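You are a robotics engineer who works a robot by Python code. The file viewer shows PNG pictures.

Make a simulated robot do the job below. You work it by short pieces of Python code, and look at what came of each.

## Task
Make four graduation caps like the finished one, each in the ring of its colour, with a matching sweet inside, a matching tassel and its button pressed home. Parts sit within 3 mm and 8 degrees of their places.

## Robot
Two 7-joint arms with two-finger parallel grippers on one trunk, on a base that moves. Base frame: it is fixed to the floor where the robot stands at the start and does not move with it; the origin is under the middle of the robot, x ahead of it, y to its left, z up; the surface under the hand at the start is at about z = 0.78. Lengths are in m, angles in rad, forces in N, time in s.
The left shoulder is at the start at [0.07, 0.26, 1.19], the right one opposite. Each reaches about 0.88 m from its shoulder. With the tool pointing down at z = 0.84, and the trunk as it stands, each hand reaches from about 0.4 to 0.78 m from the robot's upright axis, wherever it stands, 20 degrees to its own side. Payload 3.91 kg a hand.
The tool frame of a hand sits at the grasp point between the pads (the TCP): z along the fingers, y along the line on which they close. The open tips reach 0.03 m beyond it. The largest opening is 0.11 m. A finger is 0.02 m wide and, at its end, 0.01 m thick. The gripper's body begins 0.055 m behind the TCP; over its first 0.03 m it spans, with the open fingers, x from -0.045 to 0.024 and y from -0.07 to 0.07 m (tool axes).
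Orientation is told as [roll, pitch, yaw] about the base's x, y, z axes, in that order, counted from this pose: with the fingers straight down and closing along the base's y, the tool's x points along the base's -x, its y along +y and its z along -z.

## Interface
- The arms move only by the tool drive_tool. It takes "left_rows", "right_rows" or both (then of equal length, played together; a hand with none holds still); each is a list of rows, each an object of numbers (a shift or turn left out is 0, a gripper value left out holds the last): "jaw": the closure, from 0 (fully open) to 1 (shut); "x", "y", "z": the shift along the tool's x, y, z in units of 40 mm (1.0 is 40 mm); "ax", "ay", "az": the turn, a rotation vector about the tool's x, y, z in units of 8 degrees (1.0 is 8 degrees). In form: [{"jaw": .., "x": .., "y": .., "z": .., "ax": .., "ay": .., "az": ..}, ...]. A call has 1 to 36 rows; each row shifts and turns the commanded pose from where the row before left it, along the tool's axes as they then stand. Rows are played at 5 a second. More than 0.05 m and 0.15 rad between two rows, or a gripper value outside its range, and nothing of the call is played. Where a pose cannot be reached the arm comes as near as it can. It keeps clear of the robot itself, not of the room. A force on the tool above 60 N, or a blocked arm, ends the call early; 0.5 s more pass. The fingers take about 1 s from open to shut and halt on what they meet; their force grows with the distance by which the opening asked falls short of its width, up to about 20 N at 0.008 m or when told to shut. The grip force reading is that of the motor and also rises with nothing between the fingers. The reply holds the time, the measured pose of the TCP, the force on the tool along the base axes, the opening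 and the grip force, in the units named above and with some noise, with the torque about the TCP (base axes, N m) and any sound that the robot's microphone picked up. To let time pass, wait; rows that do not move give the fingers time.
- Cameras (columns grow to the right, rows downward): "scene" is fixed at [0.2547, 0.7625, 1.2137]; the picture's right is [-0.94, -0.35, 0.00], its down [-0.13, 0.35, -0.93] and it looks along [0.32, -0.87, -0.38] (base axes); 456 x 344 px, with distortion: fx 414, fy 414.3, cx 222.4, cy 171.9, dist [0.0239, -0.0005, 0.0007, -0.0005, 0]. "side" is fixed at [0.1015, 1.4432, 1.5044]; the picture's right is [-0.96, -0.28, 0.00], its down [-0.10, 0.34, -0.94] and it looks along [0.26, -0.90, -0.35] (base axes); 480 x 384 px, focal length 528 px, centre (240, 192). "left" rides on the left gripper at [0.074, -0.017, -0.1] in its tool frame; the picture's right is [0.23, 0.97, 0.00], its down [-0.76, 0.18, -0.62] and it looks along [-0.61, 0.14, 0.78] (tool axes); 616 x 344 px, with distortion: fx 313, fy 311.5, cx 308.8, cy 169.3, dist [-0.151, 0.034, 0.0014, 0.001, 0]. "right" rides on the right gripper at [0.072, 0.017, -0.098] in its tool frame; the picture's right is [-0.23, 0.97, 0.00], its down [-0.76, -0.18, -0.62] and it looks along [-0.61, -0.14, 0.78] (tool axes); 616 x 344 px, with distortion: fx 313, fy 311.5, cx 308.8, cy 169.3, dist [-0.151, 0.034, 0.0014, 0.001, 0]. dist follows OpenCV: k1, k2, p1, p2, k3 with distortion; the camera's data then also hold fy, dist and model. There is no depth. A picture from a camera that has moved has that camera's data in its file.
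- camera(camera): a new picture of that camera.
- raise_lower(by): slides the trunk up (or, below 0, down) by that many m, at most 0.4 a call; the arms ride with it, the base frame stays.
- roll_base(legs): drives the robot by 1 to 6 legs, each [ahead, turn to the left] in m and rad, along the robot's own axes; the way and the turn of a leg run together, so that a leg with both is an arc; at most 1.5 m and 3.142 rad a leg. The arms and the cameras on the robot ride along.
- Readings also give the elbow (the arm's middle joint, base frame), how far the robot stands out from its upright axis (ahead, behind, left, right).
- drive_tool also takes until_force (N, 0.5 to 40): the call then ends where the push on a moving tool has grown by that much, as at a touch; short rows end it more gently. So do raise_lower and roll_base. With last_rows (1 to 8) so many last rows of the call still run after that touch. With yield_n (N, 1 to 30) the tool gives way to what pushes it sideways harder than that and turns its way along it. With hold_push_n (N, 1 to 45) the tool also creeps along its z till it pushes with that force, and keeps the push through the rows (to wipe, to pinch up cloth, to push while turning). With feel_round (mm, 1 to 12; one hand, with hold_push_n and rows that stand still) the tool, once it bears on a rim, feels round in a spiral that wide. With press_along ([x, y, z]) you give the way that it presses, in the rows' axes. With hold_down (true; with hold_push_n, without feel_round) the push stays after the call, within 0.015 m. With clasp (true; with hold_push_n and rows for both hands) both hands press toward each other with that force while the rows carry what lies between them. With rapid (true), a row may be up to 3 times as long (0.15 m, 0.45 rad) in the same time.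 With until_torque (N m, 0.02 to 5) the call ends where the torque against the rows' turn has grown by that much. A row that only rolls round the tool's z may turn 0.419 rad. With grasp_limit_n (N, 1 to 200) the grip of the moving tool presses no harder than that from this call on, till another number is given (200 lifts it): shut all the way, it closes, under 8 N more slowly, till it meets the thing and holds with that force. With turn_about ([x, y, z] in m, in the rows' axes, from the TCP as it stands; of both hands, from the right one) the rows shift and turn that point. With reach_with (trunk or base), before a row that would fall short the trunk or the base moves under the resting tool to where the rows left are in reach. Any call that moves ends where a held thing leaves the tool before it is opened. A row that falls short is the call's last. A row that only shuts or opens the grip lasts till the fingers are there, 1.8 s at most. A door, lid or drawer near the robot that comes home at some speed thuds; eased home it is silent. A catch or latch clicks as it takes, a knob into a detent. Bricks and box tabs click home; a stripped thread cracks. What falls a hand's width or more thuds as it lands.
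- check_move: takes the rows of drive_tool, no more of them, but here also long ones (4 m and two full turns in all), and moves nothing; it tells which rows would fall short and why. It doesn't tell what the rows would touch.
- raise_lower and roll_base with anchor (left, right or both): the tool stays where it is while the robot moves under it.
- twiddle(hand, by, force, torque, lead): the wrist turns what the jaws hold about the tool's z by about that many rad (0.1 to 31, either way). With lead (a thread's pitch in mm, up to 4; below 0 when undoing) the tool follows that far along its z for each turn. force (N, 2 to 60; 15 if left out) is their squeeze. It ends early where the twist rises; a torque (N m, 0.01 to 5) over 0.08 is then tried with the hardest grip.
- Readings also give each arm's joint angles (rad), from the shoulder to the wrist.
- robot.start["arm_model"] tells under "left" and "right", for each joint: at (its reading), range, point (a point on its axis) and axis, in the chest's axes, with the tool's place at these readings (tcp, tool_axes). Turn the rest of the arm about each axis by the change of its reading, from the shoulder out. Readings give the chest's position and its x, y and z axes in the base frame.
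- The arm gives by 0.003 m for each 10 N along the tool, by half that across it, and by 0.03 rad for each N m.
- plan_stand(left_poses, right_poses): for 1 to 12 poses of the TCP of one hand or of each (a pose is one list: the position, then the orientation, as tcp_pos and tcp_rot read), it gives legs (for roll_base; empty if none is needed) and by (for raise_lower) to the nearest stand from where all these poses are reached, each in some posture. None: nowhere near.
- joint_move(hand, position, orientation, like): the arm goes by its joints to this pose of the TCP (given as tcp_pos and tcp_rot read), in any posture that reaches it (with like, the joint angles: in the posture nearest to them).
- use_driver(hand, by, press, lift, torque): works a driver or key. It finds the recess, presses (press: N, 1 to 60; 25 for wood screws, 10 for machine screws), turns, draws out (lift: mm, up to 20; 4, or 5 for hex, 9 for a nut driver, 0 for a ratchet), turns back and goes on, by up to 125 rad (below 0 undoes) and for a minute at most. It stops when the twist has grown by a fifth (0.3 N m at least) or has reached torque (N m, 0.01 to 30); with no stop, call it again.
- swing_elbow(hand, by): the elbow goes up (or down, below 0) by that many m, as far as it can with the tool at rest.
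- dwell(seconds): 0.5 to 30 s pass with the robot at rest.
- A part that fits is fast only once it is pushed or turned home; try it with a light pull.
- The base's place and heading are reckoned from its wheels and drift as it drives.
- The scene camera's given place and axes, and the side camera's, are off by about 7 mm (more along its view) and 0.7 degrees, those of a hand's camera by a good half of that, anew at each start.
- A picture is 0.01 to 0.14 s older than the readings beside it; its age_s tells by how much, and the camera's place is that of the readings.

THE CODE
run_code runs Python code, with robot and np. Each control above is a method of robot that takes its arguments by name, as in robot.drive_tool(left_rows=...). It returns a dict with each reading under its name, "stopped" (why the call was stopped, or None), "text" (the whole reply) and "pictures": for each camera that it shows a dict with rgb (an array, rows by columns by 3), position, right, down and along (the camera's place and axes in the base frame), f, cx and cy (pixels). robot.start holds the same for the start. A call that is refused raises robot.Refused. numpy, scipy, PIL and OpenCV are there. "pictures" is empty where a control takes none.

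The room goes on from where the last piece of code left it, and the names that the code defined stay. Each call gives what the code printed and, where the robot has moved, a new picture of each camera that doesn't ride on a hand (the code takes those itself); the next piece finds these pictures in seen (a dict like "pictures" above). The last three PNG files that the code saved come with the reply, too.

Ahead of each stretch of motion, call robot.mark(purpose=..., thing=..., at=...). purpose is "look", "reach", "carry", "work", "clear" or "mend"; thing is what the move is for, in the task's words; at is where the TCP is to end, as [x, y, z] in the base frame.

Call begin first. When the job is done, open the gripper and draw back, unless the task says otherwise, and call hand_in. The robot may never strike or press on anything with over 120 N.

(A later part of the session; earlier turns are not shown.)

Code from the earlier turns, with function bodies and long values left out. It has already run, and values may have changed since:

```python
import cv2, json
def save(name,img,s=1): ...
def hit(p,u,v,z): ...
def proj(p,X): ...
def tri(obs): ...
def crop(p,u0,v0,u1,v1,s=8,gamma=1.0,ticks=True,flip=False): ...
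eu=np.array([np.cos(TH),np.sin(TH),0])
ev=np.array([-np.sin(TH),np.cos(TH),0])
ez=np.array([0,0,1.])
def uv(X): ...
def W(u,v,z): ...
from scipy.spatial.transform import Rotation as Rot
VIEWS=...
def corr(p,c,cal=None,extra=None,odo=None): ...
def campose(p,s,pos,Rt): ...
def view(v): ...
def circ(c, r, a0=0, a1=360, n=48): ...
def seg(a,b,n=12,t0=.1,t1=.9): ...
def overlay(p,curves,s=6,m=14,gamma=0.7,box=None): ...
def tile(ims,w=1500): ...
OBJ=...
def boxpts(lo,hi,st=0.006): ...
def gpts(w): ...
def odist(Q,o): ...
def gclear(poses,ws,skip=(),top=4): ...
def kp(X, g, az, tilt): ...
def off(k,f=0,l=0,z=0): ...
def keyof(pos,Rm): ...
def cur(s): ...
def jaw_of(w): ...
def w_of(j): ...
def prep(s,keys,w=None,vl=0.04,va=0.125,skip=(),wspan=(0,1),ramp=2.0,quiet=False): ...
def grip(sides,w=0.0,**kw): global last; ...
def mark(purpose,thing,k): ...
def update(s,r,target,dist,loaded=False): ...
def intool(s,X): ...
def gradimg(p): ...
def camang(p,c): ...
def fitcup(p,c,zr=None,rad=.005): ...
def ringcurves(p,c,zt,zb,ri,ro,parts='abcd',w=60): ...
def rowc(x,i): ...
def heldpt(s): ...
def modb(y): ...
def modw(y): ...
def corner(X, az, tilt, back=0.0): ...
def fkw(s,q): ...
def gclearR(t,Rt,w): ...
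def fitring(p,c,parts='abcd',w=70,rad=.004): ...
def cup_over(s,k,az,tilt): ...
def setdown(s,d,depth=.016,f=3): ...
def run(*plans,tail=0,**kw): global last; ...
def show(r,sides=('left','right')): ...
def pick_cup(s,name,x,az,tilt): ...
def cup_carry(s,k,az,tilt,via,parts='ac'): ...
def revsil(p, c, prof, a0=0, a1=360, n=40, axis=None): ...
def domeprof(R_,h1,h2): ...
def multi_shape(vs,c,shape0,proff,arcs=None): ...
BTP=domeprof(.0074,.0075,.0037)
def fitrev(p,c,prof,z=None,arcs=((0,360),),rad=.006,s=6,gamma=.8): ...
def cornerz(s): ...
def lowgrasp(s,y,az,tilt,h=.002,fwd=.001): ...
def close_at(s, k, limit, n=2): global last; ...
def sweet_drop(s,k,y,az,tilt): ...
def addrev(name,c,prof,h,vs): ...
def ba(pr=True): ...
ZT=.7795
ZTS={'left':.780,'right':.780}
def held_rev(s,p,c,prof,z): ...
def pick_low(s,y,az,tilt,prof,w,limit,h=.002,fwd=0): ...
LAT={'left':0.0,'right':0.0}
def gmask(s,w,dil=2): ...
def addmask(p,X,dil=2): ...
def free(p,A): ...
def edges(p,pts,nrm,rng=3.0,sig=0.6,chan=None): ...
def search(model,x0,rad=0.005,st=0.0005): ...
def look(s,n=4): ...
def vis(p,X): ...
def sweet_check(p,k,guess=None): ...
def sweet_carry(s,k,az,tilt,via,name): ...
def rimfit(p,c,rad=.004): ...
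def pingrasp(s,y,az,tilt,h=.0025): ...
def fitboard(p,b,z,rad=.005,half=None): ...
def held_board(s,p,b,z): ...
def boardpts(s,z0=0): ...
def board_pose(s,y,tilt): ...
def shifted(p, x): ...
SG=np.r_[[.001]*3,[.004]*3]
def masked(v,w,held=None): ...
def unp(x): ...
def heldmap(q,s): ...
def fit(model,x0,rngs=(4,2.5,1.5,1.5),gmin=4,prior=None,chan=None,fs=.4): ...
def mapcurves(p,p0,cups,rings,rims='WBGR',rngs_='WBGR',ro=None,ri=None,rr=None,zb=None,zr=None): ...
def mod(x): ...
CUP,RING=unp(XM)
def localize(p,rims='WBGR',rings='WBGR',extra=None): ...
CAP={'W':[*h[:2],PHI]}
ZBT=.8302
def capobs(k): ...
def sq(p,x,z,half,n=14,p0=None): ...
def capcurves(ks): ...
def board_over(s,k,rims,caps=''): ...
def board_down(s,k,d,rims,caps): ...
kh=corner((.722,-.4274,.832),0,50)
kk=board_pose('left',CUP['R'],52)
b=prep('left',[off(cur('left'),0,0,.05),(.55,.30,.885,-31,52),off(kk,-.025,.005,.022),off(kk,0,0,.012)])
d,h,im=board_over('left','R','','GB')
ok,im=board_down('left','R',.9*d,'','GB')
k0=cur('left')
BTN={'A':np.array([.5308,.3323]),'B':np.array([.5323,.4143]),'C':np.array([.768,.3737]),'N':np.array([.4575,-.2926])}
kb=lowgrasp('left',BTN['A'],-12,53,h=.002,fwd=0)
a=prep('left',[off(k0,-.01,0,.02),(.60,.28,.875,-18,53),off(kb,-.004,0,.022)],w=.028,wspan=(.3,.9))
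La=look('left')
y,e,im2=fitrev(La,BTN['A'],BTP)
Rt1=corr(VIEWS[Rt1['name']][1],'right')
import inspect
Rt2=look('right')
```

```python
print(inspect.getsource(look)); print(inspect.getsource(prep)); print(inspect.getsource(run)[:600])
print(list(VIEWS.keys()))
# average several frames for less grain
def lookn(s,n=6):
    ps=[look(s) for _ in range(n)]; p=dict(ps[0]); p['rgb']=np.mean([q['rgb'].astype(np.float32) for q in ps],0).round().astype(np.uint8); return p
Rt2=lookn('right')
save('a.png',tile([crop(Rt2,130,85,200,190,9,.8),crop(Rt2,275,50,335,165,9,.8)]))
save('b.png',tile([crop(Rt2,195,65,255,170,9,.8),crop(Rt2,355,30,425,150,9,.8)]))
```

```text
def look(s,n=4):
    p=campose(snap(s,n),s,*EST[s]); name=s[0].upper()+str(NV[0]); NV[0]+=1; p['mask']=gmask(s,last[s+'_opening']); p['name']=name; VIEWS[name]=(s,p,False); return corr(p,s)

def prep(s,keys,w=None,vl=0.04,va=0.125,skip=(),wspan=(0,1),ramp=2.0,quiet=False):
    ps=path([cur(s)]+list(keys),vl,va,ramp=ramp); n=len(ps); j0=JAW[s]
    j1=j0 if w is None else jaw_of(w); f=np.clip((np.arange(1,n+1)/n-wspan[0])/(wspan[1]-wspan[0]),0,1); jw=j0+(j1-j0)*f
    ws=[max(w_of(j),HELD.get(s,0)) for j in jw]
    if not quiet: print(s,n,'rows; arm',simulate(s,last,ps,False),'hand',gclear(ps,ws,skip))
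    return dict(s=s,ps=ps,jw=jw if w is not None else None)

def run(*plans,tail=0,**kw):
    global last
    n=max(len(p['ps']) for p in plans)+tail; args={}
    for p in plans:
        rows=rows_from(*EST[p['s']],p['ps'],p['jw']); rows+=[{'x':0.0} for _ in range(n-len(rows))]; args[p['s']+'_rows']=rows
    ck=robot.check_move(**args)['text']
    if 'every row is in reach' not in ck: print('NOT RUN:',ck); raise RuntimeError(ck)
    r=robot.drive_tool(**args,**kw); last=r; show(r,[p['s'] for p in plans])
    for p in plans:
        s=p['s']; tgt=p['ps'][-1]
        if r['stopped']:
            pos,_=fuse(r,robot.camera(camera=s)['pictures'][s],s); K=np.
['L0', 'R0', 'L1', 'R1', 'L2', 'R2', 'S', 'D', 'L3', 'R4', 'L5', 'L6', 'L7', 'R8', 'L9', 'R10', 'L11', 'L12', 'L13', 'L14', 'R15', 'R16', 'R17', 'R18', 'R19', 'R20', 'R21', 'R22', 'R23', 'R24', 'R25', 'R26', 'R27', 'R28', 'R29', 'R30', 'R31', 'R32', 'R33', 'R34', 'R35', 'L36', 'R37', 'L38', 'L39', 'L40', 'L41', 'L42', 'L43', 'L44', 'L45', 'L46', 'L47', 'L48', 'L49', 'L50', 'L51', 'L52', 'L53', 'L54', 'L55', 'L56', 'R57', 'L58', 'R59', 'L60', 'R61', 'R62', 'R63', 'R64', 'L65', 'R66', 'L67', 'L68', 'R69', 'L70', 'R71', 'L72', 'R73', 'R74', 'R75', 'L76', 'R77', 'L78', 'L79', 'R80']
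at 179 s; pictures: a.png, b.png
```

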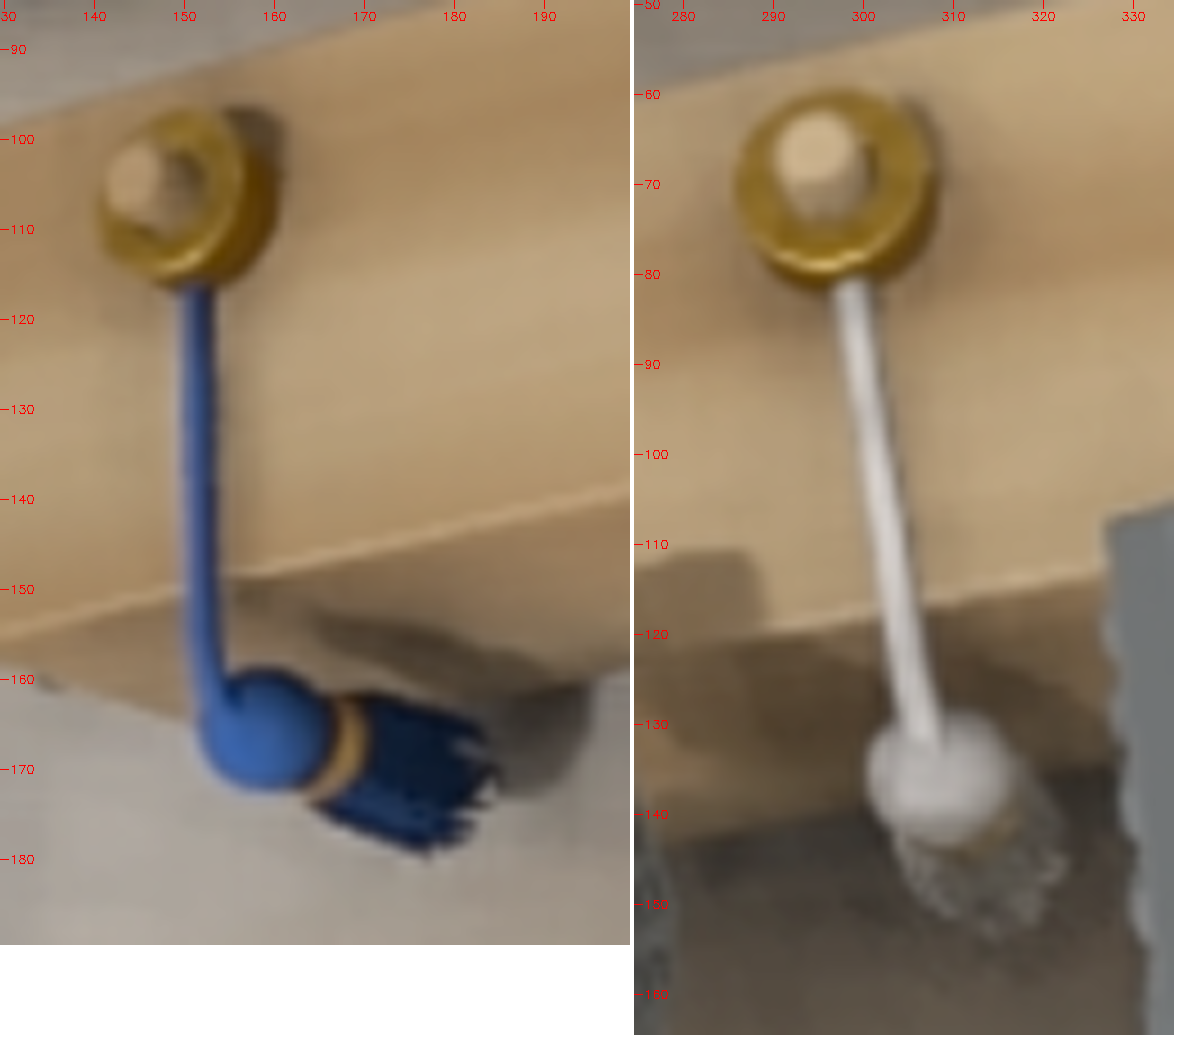

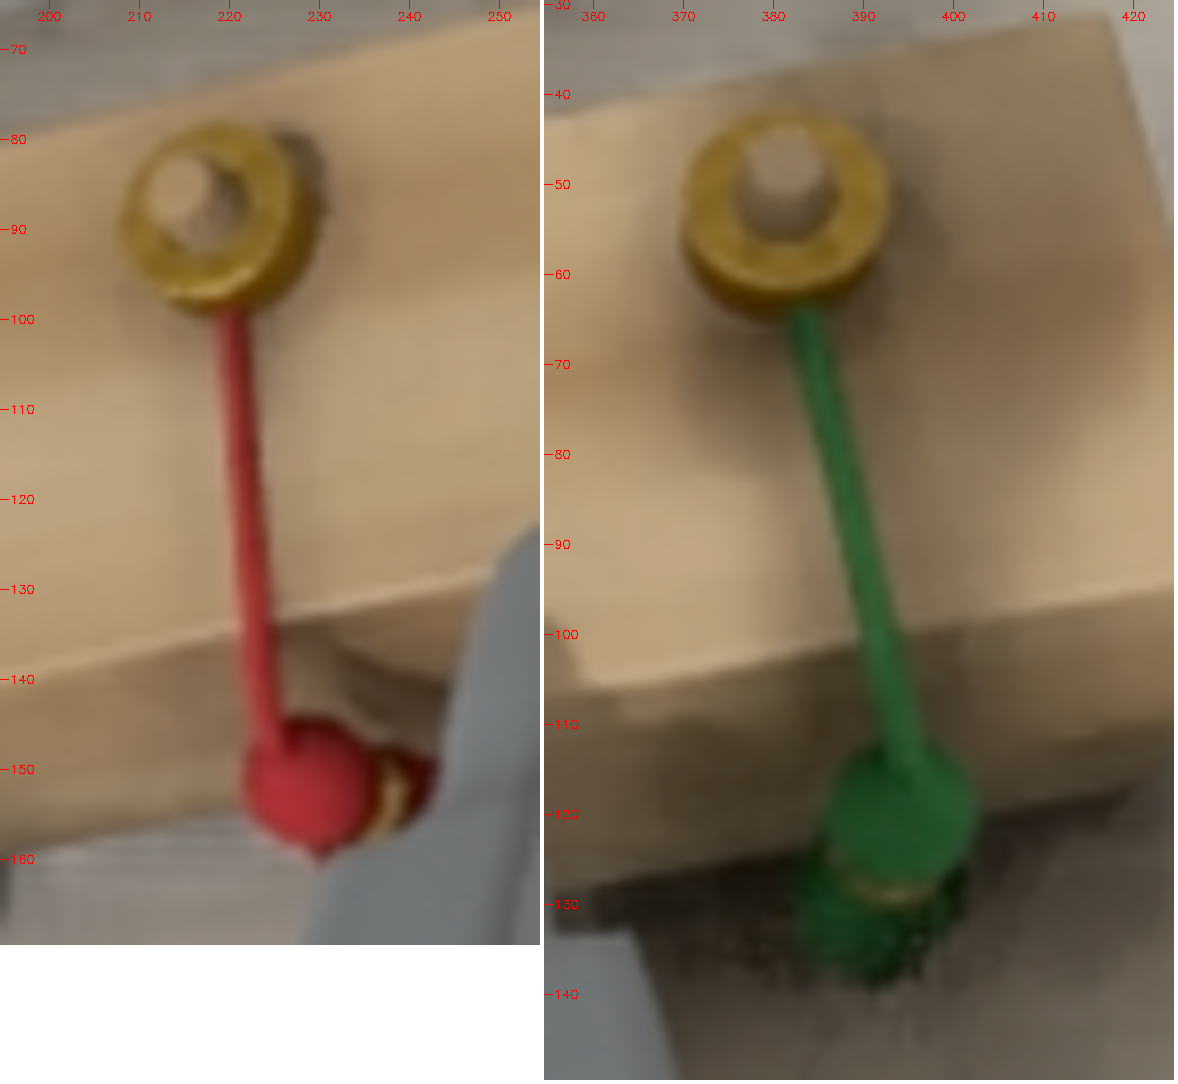

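```python
ims=[]
Xc=np.array([W(.755,-.5,.81),W(.755,-.31,.81),W(.73,-.5,.785),W(.73,-.31,.785),W(.78,-.5,.83),W(.78,-.31,.83)])
for v in VIEWS:
    try: p=view(v)
    except Exception as e: continue
    A=proj(p,Xc); H,Wd=p['rgb'].shape[:2]
    ok=((A[:,0]>0)&(A[:,0]<Wd)&(A[:,1]>0)&(A[:,1]<H)).sum()
    if ok>=3: print(v,ok,np.round(uv(p['position']),3),np.round(A.min(0)),np.round(A.max(0)))
```

```text
L0 3 [0.247 0.006 1.227] [-96.  91.] [ 36. 167.]
R0 6 [ 0.416 -0.391  1.163] [226. 173.] [348. 220.]
L1 3 [ 0.243 -0.047  1.127] [-22. 195.] [ 87. 256.]
R1 6 [ 0.324 -0.469  1.064] [330. 247.] [459. 305.]
R2 6 [ 0.567 -0.62   1.03 ] [13. 56.] [193. 182.]
S 6 [0.031 0.793 1.217] [241. 116.] [282. 143.]
D 6 [-0.304  1.417  1.502] [242. 159.] [275. 184.]
R4 3 [ 0.623 -0.621  0.939] [-156.   39.] [130. 220.]
R8 3 [ 0.623 -0.621  0.939] [-156.   39.] [130. 220.]
R10 3 [ 0.623 -0.621  0.938] [-158.   39.] [129. 220.]
L11 4 [ 0.677 -0.054  0.976] [510.  -2.] [629.  93.]
L12 3 [ 0.715 -0.075  0.955] [533.  15.] [666. 127.]
L13 3 [ 0.713 -0.075  0.944] [543.   3.] [682. 120.]
R62 3 [ 0.705 -0.215  1.023] [490. 196.] [1424.  594.]
R77 6 [ 0.677 -0.449  0.988] [121.  26.] [424. 183.]
R80 6 [ 0.677 -0.449  0.988] [121.  26.] [424. 183.]
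R81 6 [ 0.677 -0.449  0.988] [121.  26.] [424. 183.]
R82 6 [ 0.677 -0.449  0.988] [121.  26.] [424. 183.]
R83 6 [ 0.677 -0.449  0.988] [121.  26.] [424. 183.]
R84 6 [ 0.677 -0.449  0.988] [121.  26.] [424. 183.]
R85 6 [ 0.677 -0.449  0.988] [121.  26.] [424. 183.]
R86 6 [ 0.677 -0.449  0.988] [121.  26.] [424. 183.]
at 179 s; pictures: none, as the robot has not moved
```

```python
R4=view('R4'); L12=view('L12'); R2=view('R2'); R1=view('R1'); L11=view('L11'); L13=view('L13')
save('a.png',tile([crop(R4,0,30,140,200,7,.7),crop(R2,10,50,110,190,5,.7)]))
save('b.png',tile([crop(L12,520,10,616,140,7,.7),crop(R1,330,240,460,310,6,.7)]))
```

```text
at 179 s; pictures: a.png, b.png
```

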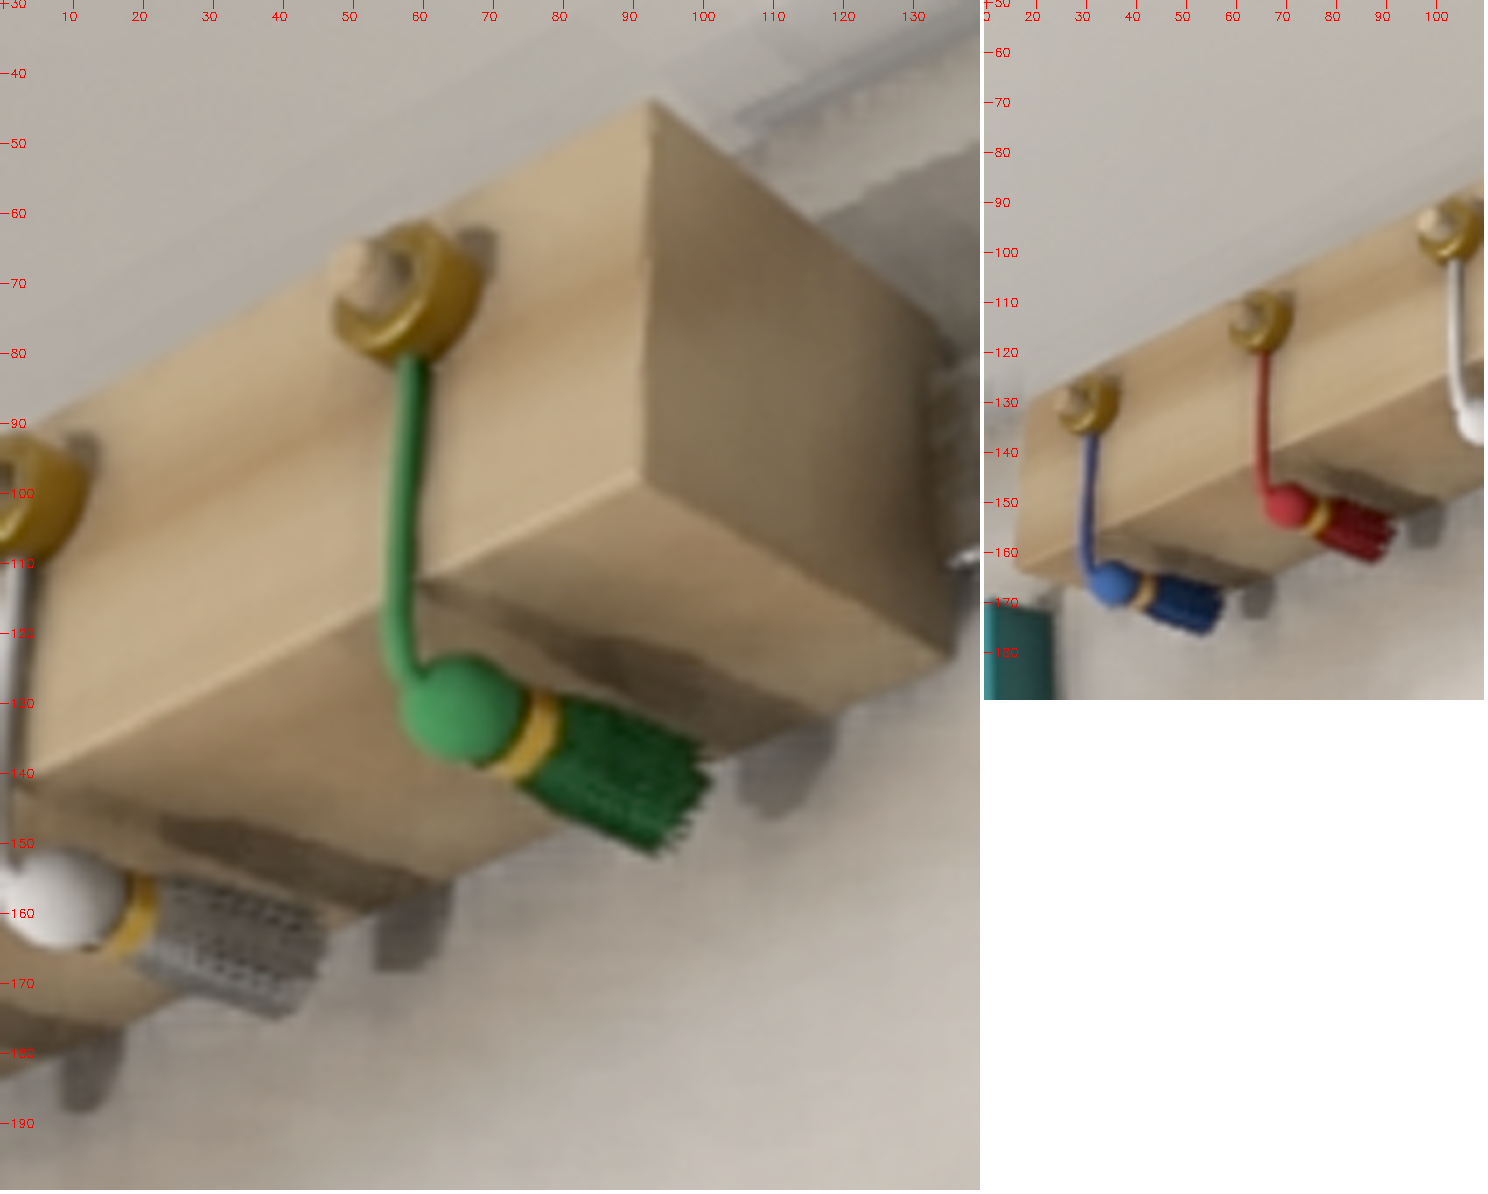

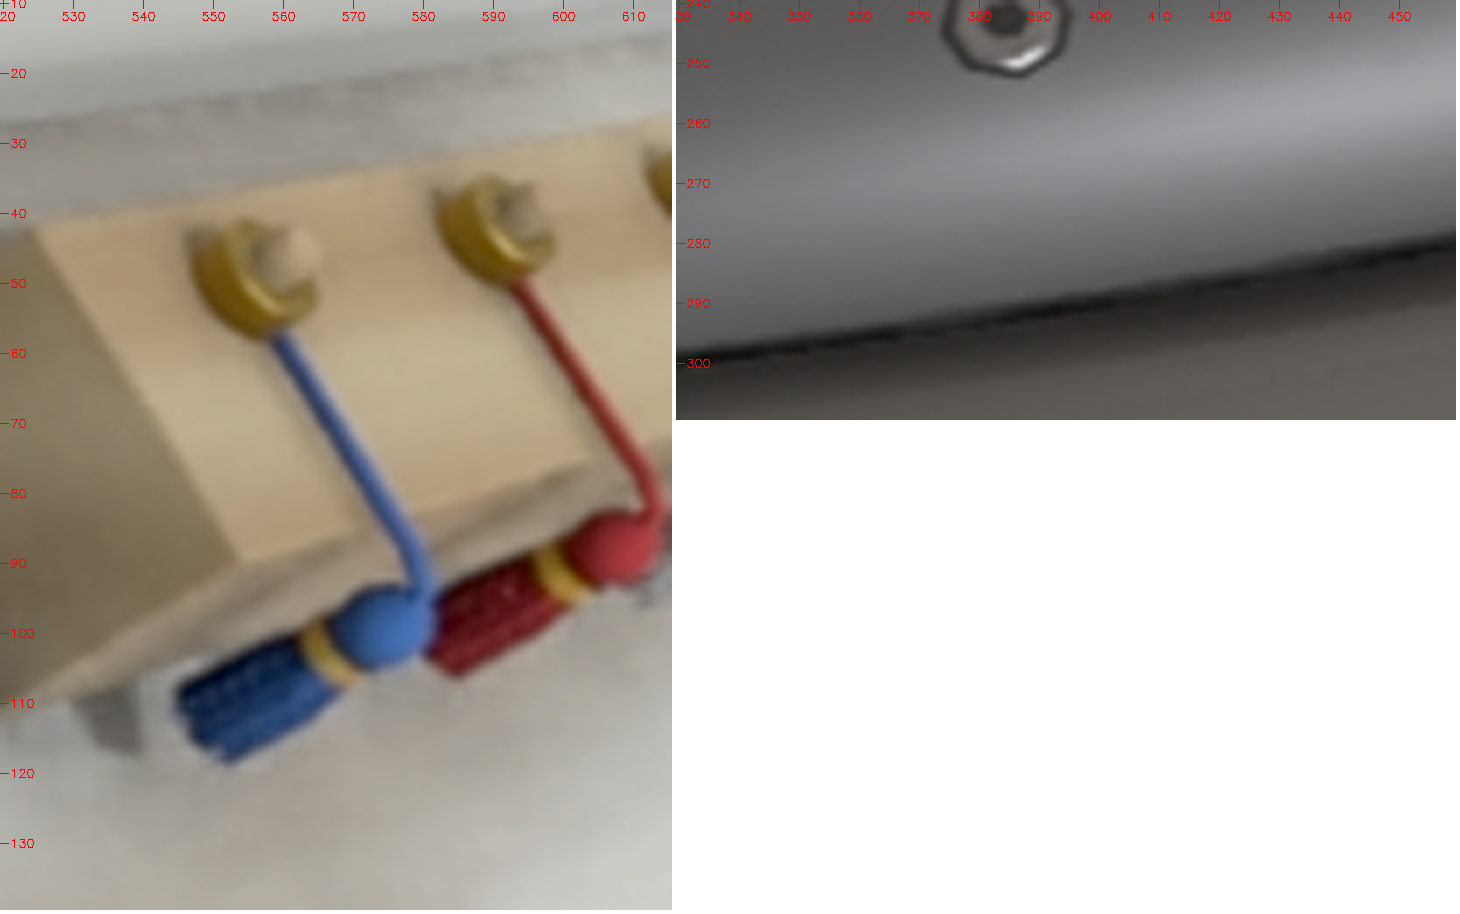

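```python
def T(*obs):
    X,e=tri(list(obs)); print(np.round(uv(X),4),e); return uv(X)
print('green'); T((Rt2,381.2,47.5),(R4,51.3,67.8)); T((Rt2,381.3,51.5),(R4,56,71)); T((Rt2,394,120.5),(R4,65.3,131)); T((Rt2,390.5,131),(R4,97,145))
print('white'); T((Rt2,308,136),(R4,8.5,158)); T((Rt2,314,146.5),(R4,42.5,168))
print('blue'); T((Rt2,144.3,104.5),(L12,561.3,45.3)); T((Rt2,148.3,106),(L12,558,48)); T((Rt2,159,165.7),(L12,574.3,98.7)); T((Rt2,179,172),(L12,549,113.5))
print('rack'); T((Rt2,124.5,100),(L12,524.5,42.5)); T((Rt2,123.3,155.5),(L12,554,90)); T((Rt2,416.7,31),(R4,92.8,43.5)); T((Rt2,434,92),(R4,91,97.5))
print(np.round(uv(hit(R4,135,123.3,ZT)),4))
```

```text
green
[ 0.772  -0.4782  0.8272] [array([-0.1,  0.6]), array([-0.1, -0.6])]
[ 0.7715 -0.4783  0.8238] [array([-0.1,  0.4]), array([-0. , -0.4])]
[ 0.7324 -0.4776  0.8146] [array([ 0.1, -0.6]), array([-0. ,  0.6])]
[ 0.7331 -0.4776  0.7897] [array([-0.1,  0.5]), array([ 0. , -0.6])]
white
[ 0.7334 -0.4274  0.8142] [array([ 0.1, -0.4]), array([-0. ,  0.4])]
[ 0.7334 -0.4271  0.7899] [array([ 0.1, -0.5]), array([-0. ,  0.5])]
blue
[ 0.7736 -0.3272  0.8279] [array([-0.2, -0.7]), array([0. , 0.7])]
[ 0.7736 -0.3278  0.8245] [array([-0.2, -0.6]), array([0. , 0.6])]
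[ 0.7349 -0.3278  0.8149] [array([-0.1, -0.9]), array([0.2, 0.8])]
[ 0.7345 -0.3278  0.7912] [array([-0.1, -0.4]), array([0.1, 0.4])]
rack
[ 0.7864 -0.3039  0.8192] [array([-0. , -0.1]), array([0. , 0.1])]
[ 0.7454 -0.3032  0.8195] [array([-0. , -0.1]), array([0. , 0.1])]
[ 0.7834 -0.5029  0.8196] [array([ 0. , -0.1]), array([0. , 0.1])]
[ 0.7427 -0.5023  0.8194] [array([ 0. , -0.1]), array([0. , 0.1])]
[ 0.7442 -0.501   0.7795]
at 179 s; pictures: none, as the robot has not moved
```

```python
ZRK=0.8195
TM=dict(R=.0062,H=.0045,ri=.0034,L=.0388,hz=-.005,hr=.0043,cr=.0012,cz=.0013,fr=.0048,fz=-.0295)
def tframe(x):
    # x: u,v,z of the eye's underside centre, yaw, pitch, roll (rad)
    R_=np.stack([eu,ev,ez],1)@Rot.from_euler('ZYX',x[3:6]).as_matrix(); return W(*x[:3]),R_
def silh(p,X,a0,a1,n):
    A=proj(p,X); t=np.radians(np.linspace(a0,a1,n,endpoint=(a1-a0)<360)); N=np.stack([np.cos(t),np.sin(t)],1); i=(A@N.T).argmax(0)
    return X[i],-np.sin(t)[:,None]*np.array(p['right'])+np.cos(t)[:,None]*np.array(p['down'])
AN=np.linspace(0,2*np.pi,360,endpoint=False); CS=np.stack([np.cos(AN),np.sin(AN),0*AN],1)
def tassel(p,F,M=TM,parts='ech'):
    o,R_=F; g=lambda X:o+np.array(X)@R_.T; out=[]; cam=np.array(p['position'])
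    if 'e' in parts:
        b=.0004
        E=g(np.vstack([CS*r+[0,0,z] for r,z in ((M['R']-b,0),(M['R'],b),(M['R'],M['H']-b),(M['R']-b,M['H']))]))
        d=np.diff(proj(p,g([[0,0,0],[-.01,0,0]])),axis=0)[0]; a=np.degrees(np.arctan2(d[1],d[0]))
        out.append((p,silh(p,E,a+25,a+335,40)))
    if 'c' in parts:
        C=g(np.stack([-np.linspace(.010,.030,10),np.zeros(10),np.full(10,M['cz'])],1)); ax=R_[:,0]
        n_=np.cross(ax,C-cam); n_/=np.linalg.norm(n_,axis=1)[:,None]
        for sg in (1,-1): out.append((p,(C+sg*M['cr']*n_,np.tile(ax,(10,1)))))
    if 'h' in parts:
        C=g([-M['L'],0,M['hz']]); d=C-cam; d/=np.linalg.norm(d); e1=np.cross(d,R_[:,2]); e1/=np.linalg.norm(e1); e2=np.cross(e1,d)
        t=np.radians(np.r_[np.linspace(-15,55,8),np.linspace(125,195,8)])
        out.append((p,(C+M['hr']*(np.cos(t)[:,None]*e1+np.sin(t)[:,None]*e2),-np.sin(t)[:,None]*e1+np.cos(t)[:,None]*e2)))
    if 'f' in parts:
        for z0,z1,r0,r1 in ((-.014,-.028,M.get('fr0',.0042),M['fr']),):
            C=g(np.stack([np.full(8,-M['L']),np.zeros(8),np.linspace(z0,z1,8)],1)); ax=R_[:,2]
            n_=np.cross(ax,C-cam); n_/=np.linalg.norm(n_,axis=1)[:,None]
            for sg in (1,-1): out.append((p,(C+sg*np.linspace(r0,r1,8)[:,None]*n_,np.tile(ax,(8,1)))))
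    return out
TAS={'G':[.7715,-.4783,-.015],'W':[.7722,-.428,-.015],'R':[.7729,-.378,-.015],'B':[.7736,-.3278,-.0]}
sets=[(Rt2,'G','ech'),(Rt2,'W','ech'),(Rt2,'R','ech'),(Rt2,'B','echf'),(R4,'G','echf'),(L12,'B','echf')]
names=['R','H','L','hz','hr','cr','cz','fr','fr0']; TM['fr0']=.0042
def unpack(x):
    M=dict(TM); M.update(zip(names,x[:len(names)])); y=x[len(names):].reshape(-1,3); return M,y
def mdl(x):
    M,y=unpack(x); return sum([tassel(p,tframe([y[i,0],y[i,1],ZRK,y[i,2]*20,0,0]),M,pt) for i,(p,k,pt) in enumerate(sets)],[])
x0=np.r_[[TM[n] for n in names],np.ravel([[TAS[k][0],TAS[k][1],TAS[k][2]/20] for p,k,pt in sets])]
x,e=fit(mdl,x0,rngs=(2,1.5,1.2),gmin=2); M,y=unpack(x); print(e,{k:round(v*1000,2) for k,v in M.items()}); print(np.c_[y[:,:2],np.degrees(y[:,2]*20)].round(4))
ims=[overlay(p,[c[1][0] for c in tassel(p,tframe([y[i,0],y[i,1],ZRK,y[i,2]*20,0,0]),M,pt)],7,8,.7) for i,(p,k,pt) in enumerate(sets)]
save('a.png',tile(ims,1400))
```

```text
0.1466445578762198 {'R': np.float64(6.59), 'H': np.float64(5.12), 'ri': 3.4, 'L': np.float64(38.96), 'hz': np.float64(-4.69), 'hr': np.float64(4.56), 'cr': np.float64(1.09), 'cz': np.float64(1.5), 'fr': np.float64(5.81), 'fz': -29.5, 'fr0': np.float64(5.03)}
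[[ 0.7715 -0.4783 -0.8492]
 [ 0.7721 -0.4282 -1.0054]
 [ 0.7728 -0.378  -0.3747]
 [ 0.7734 -0.328  -0.3878]
 [ 0.7718 -0.4781  0.172 ]
 [ 0.7743 -0.329  -1.1659]]
at 179 s; pictures: a.png
```

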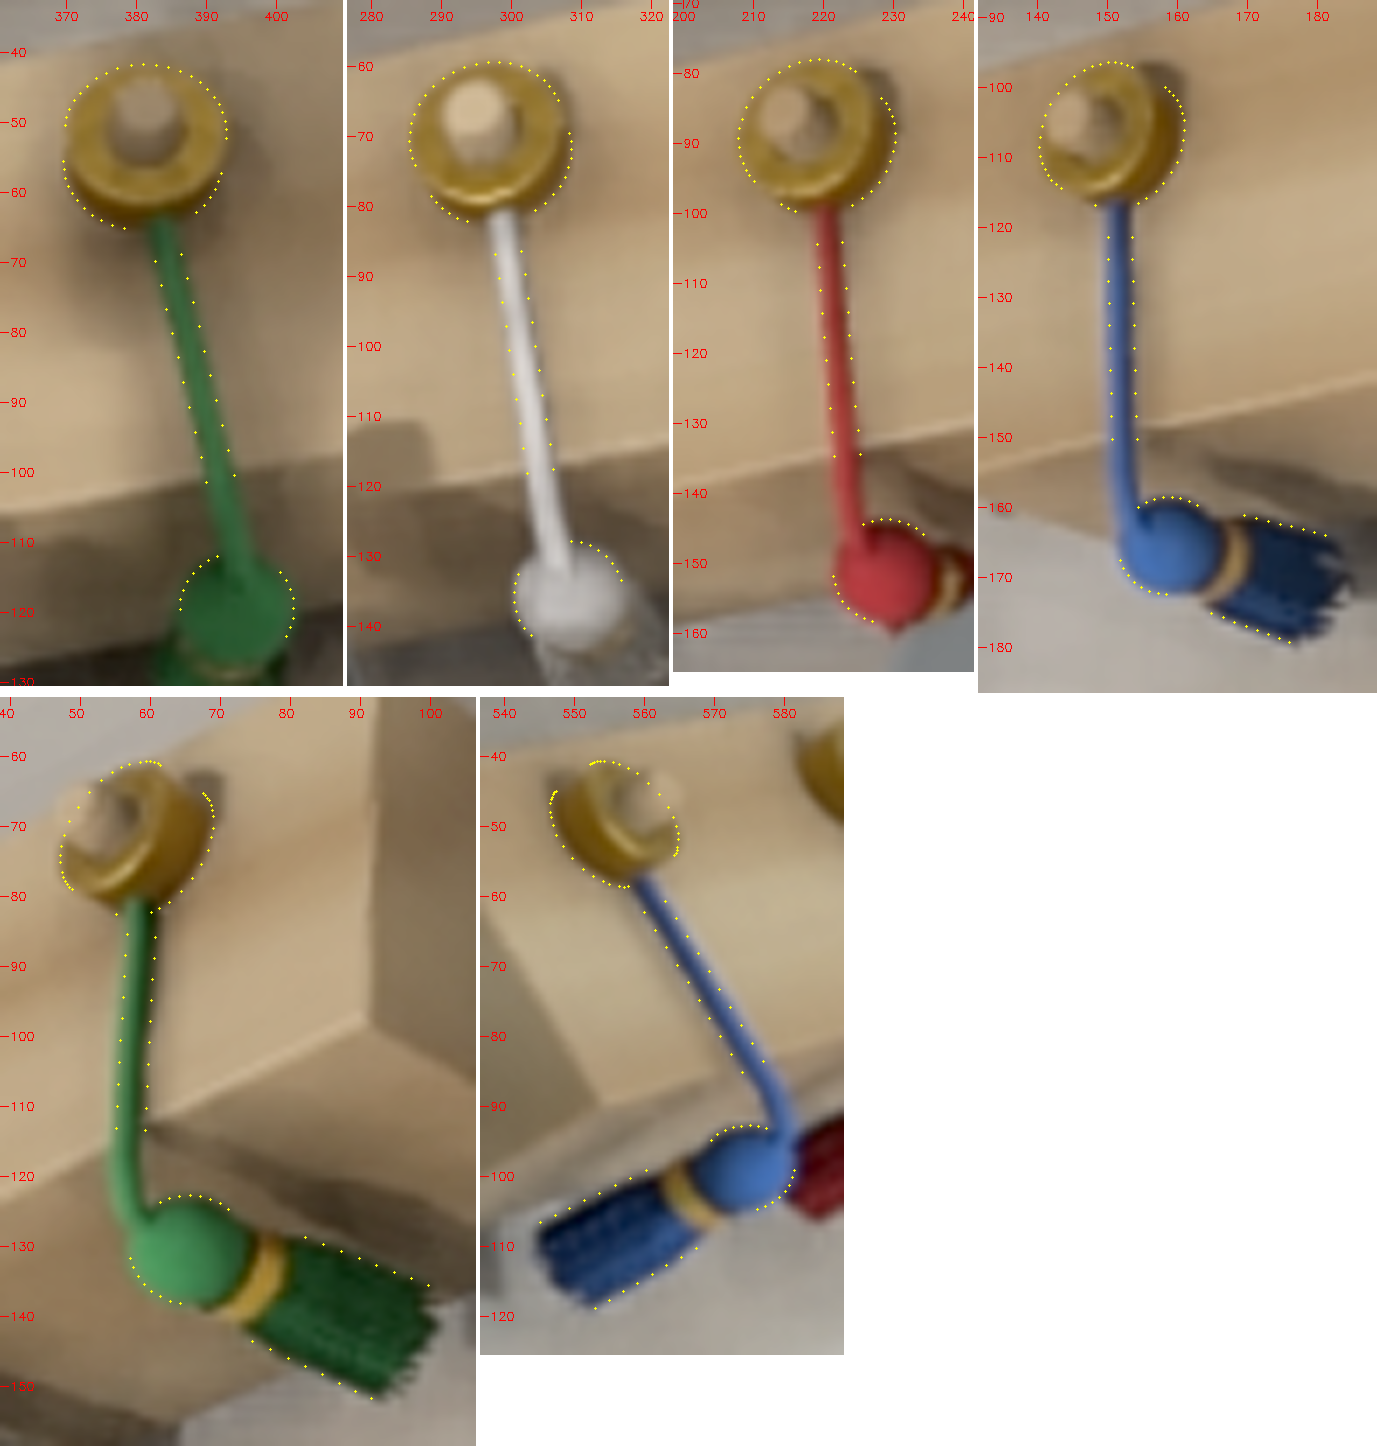

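```python
TM.update({k:float(v) for k,v in M.items()})
for i,k in enumerate('GWRB'): TAS[k]=[float(y[i,0]),float(y[i,1]),float(y[i,2]*20)]
ims=[]
for v in ['R69','L70','R71','L72','R73','R74','R75','L76']:
    p=view(v)
    for k in 'WBGR':
        a=proj(p,W(*CAP[k][:2],.836))[0]; d=np.linalg.norm(p['position']-W(*CAP[k][:2],.836))
        if 20<a[0]<596 and 20<a[1]<300 and d<.27:
            im=crop(p,int(a[0])-18,int(a[1])-18,int(a[0])+18,int(a[1])+18,8,.6); cv2.putText(im,v+k,(100,280),0,.7,(255,255,0),2); ims.append(im)
save('a.png',tile(ims))
```

```text
at 179 s; pictures: a.png
```

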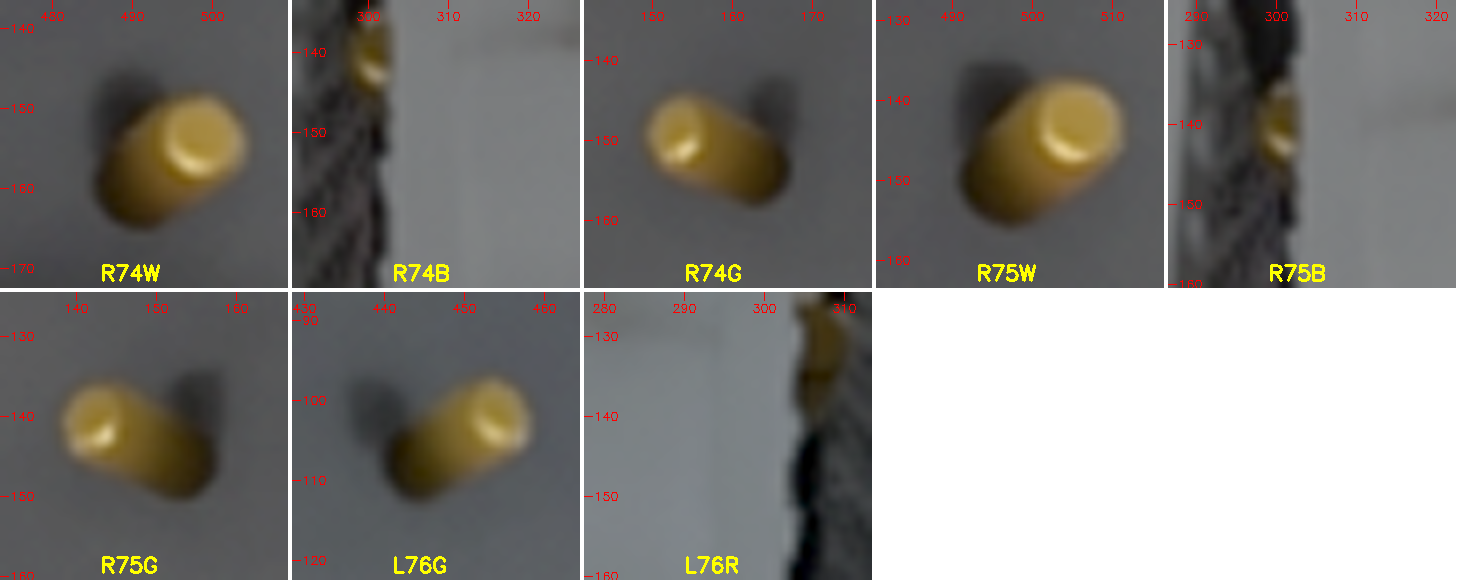

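```python
def pinprof(r,h,b=.0006): return [(r,0),(r,h-b),(r-.3*b,h-.3*b),(r-b,h)]
ims=[]
for v,k in [('R75','W'),('R74','W'),('R75','G'),('L76','G')]:
    p=view(v); p=dict(p)
    yb=fitboard(p,CAP[k],ZBT,.004)
    yb0=yb[0]
    m=lambda x:[(p,revsil(p,(x[0],x[1],ZBT),pinprof(x[2],x[3])))]
    x,e=fit(m,[yb0[0],yb0[1],.003,.012],rngs=(3,2,1.5,1.2),gmin=2); print(v,k,np.round(yb0,4),np.round(x,4),e)
    ims.append(overlay(p,[m(x)[0][1][0]],10,6,.6))
save('a.png',tile(ims))
```

```text
R75 W [ 0.7557 -0.1179 -0.3398] [ 0.7557 -0.118   0.0028  0.0117] 0.19339877581118742
R74 W [ 0.7554 -0.1184 -0.5163] [ 0.7552 -0.1182  0.0027  0.0118] 0.1548718063912796
R75 G [ 0.7584  0.0779 -0.6409] [0.7583 0.0765 0.0026 0.012 ] 0.1140521829117231
L76 G [ 0.7581  0.0734 -0.5367] [0.7581 0.0743 0.0029 0.0113] 0.13713041369239845
at 179 s; pictures: a.png
```

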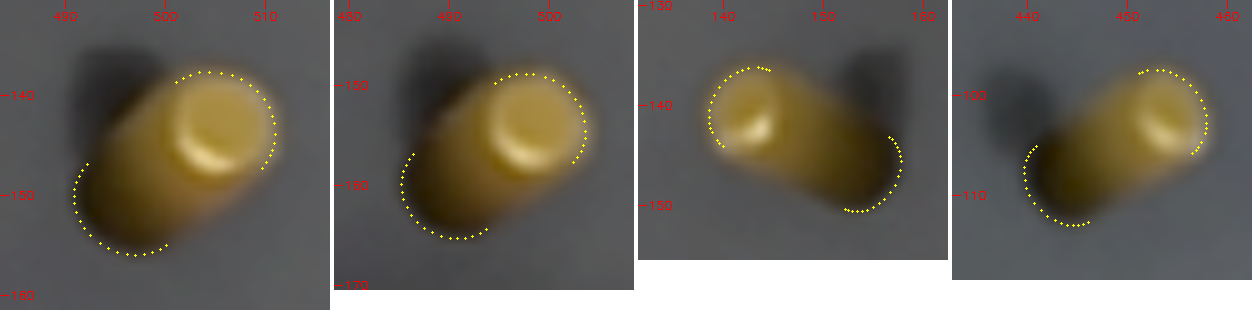

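```python
print(LAT,ZTS)
OBJ['rack']=('b',(.7425,-.503,.7),(.787,-.303,.8195))
PAST=.0063; DZT=-.016
def tasgrasp(t,az,tilt,z=ZRK):
    d=np.array([np.cos(t[2]),np.sin(t[2])]); c=np.array(t[:2])-TM['L']*d+PAST*np.array([np.cos(np.radians(az)),np.sin(np.radians(az))])
    return kp((c[0],c[1],z+DZT),(.0093,LAT['right'],.03),az,tilt)
def fittas(p,t,z=ZRK,parts='ech',rad=.004):
    m=lambda x:tassel(p,tframe([x[0],x[1],z,x[2]*20,0,0]),TM,parts)
    x,e=fit(m,search(m,[t[0],t[1],t[2]/20],rad),rngs=(2,1.5,1.2),gmin=2)
    return np.array([x[0],x[1],x[2]*20]),e,overlay(p,[vis(p,c[1][0]) for c in m(x)],6,10,.7)
s='right'; kS=tasgrasp(TAS['W'],-.7,50); print(cur(s),kS)
mark('reach','white tassel',kS)
a=prep(s,[off(kS,-.001,0,.018),kS],w=.024,vl=.008)
r=run(a,until_force=2.5)
p=look(s); t,e,im=fittas(p,TAS['W']); print(t,e,tasgrasp(t,-.7,50)-cur(s))
save('a.png',p['rgb'],2.2); save('b.png',im)
```

```text
{'left': 0.0, 'right': 0.0} {'left': 0.78, 'right': 0.78}
[ 0.7063 -0.4278  0.8582  0.0064 49.8852] [ 0.7105 -0.4272  0.8157 -0.7    50.    ]
right 8 rows; arm ('box', 0.024) hand [('f:rack', 2.7), ('f:table', 9.6), ('b:box', 19.8), ('b:bow', 24.5)]
t 181.6 stopped:  chest z 1.0972
  right [ 0.7099 -0.4275  0.8145 -0.5916 49.6755] F [-0.6, -0.3, 0.9] open 0.025 grip 0.0 q [ 1.25  1.07 -1.46  1.55 -0.55 -0.5  -1.32] elb [ 0.31 -0.55  1.03]
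   resid right [-0.1 -0.4 -0.7] mrad [1.6 4.  3.3]
[ 0.7732 -0.4277 -0.0192] 0.24013884263929208 [ 0.0012  0.0007  0.0003 -0.0736  0.0958]
at 182 s; pictures: scene, side, a.png, b.png
```

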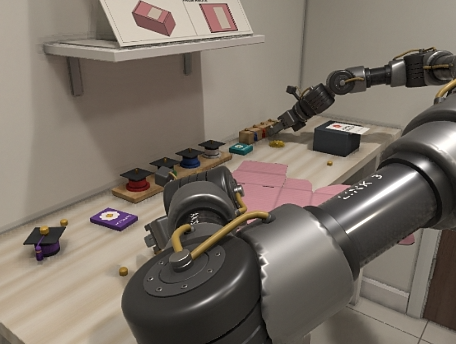

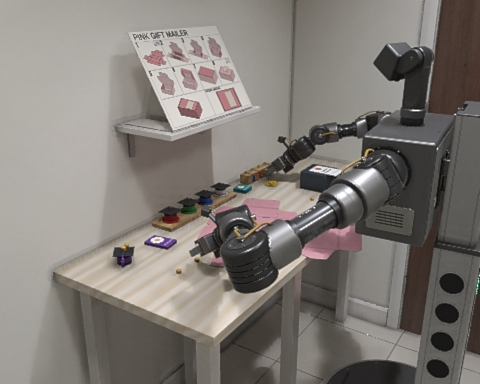

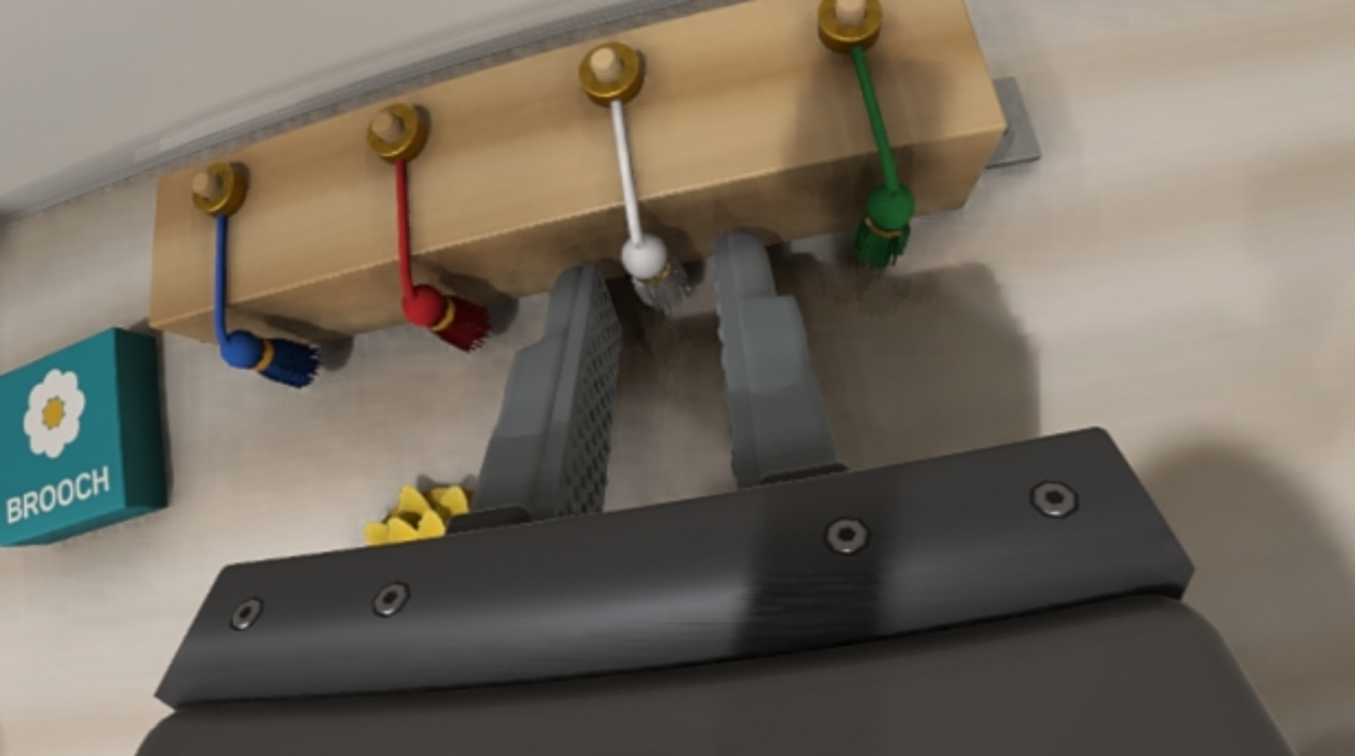

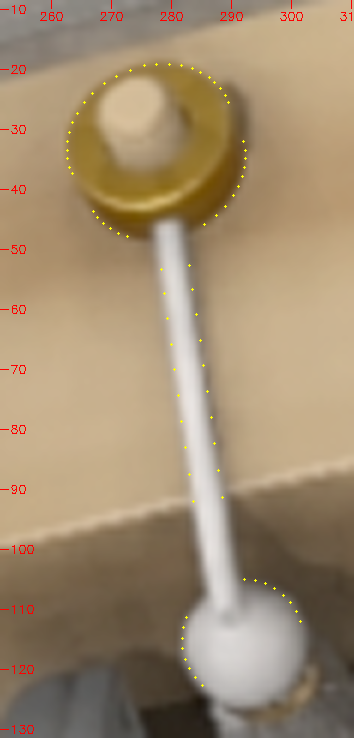

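```python
Rw0=p
close_at(s,tasgrasp(t,-.7,50),20,1)
p=look(s); Rw1=p; t,e,im=fittas(p,t); print(t,e)
save('a.png',tile([crop(p,230,0,380,200,5,.7),im]))
```

```text
t 182.2 stopped:  chest z 1.0972
  right [ 0.7117 -0.4267  0.8158 -0.5916 49.6755] F [-0.2, 0.5, 0.0] open 0.0106 grip 20.4 q [ 1.25  1.07 -1.46  1.54 -0.55 -0.5  -1.32] elb [ 0.31 -0.56  1.03]
   resid right [0.6 0.2 0. ] mrad [2.1 4.4 2.8]
[ 0.773  -0.428  -0.0362] 0.19235804567655695
at 182 s; pictures: scene, side, a.png
```

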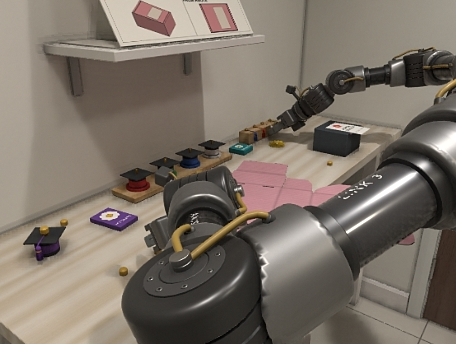

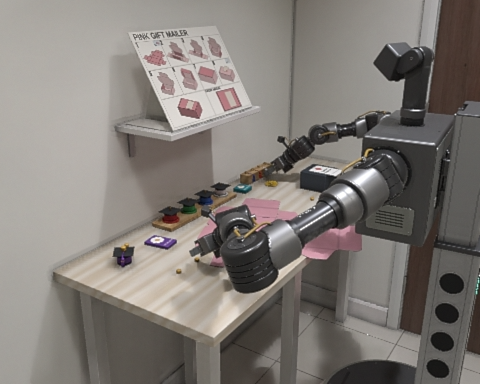

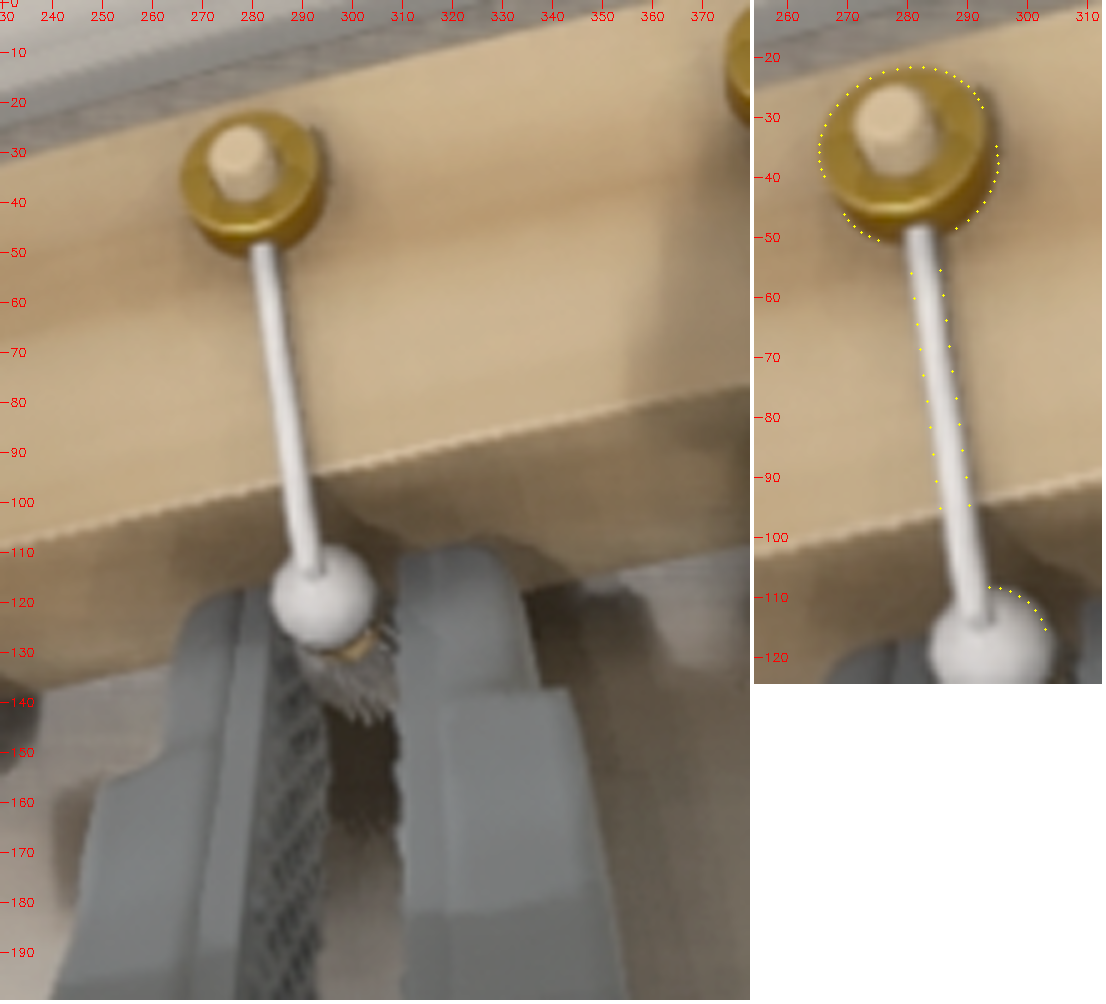

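```python
for P_ in (Rw0,Rw1):
    o=[]
    for k in 'GWRB':
        t_,e_,_=fittas(P_,TAS[k],parts='ech',rad=.002); o.append(t_); 
    o=np.array(o); print(np.round(o,4).tolist(), 'spacing',np.round(np.diff(o[:,1]),5), np.round(uv(P_['position']),4))
print(SG)
```

```text
[[0.7724, -0.4782, -0.0134], [0.7732, -0.4277, -0.0192], [0.7739, -0.3772, -0.0135], [0.7746, -0.3266, -0.0065]] spacing [0.0506 0.0505 0.0506] [ 0.6804 -0.4486  0.945 ]
[[0.7717, -0.4785, -0.0155], [0.773, -0.428, -0.0362], [0.7732, -0.3779, -0.0085], [0.7739, -0.3276, -0.0011]] spacing [0.0505 0.0501 0.0503] [ 0.6817 -0.4478  0.9453]
[0.001 0.001 0.001 0.004 0.004 0.004]
at 182 s; pictures: none, as the robot has not moved
```

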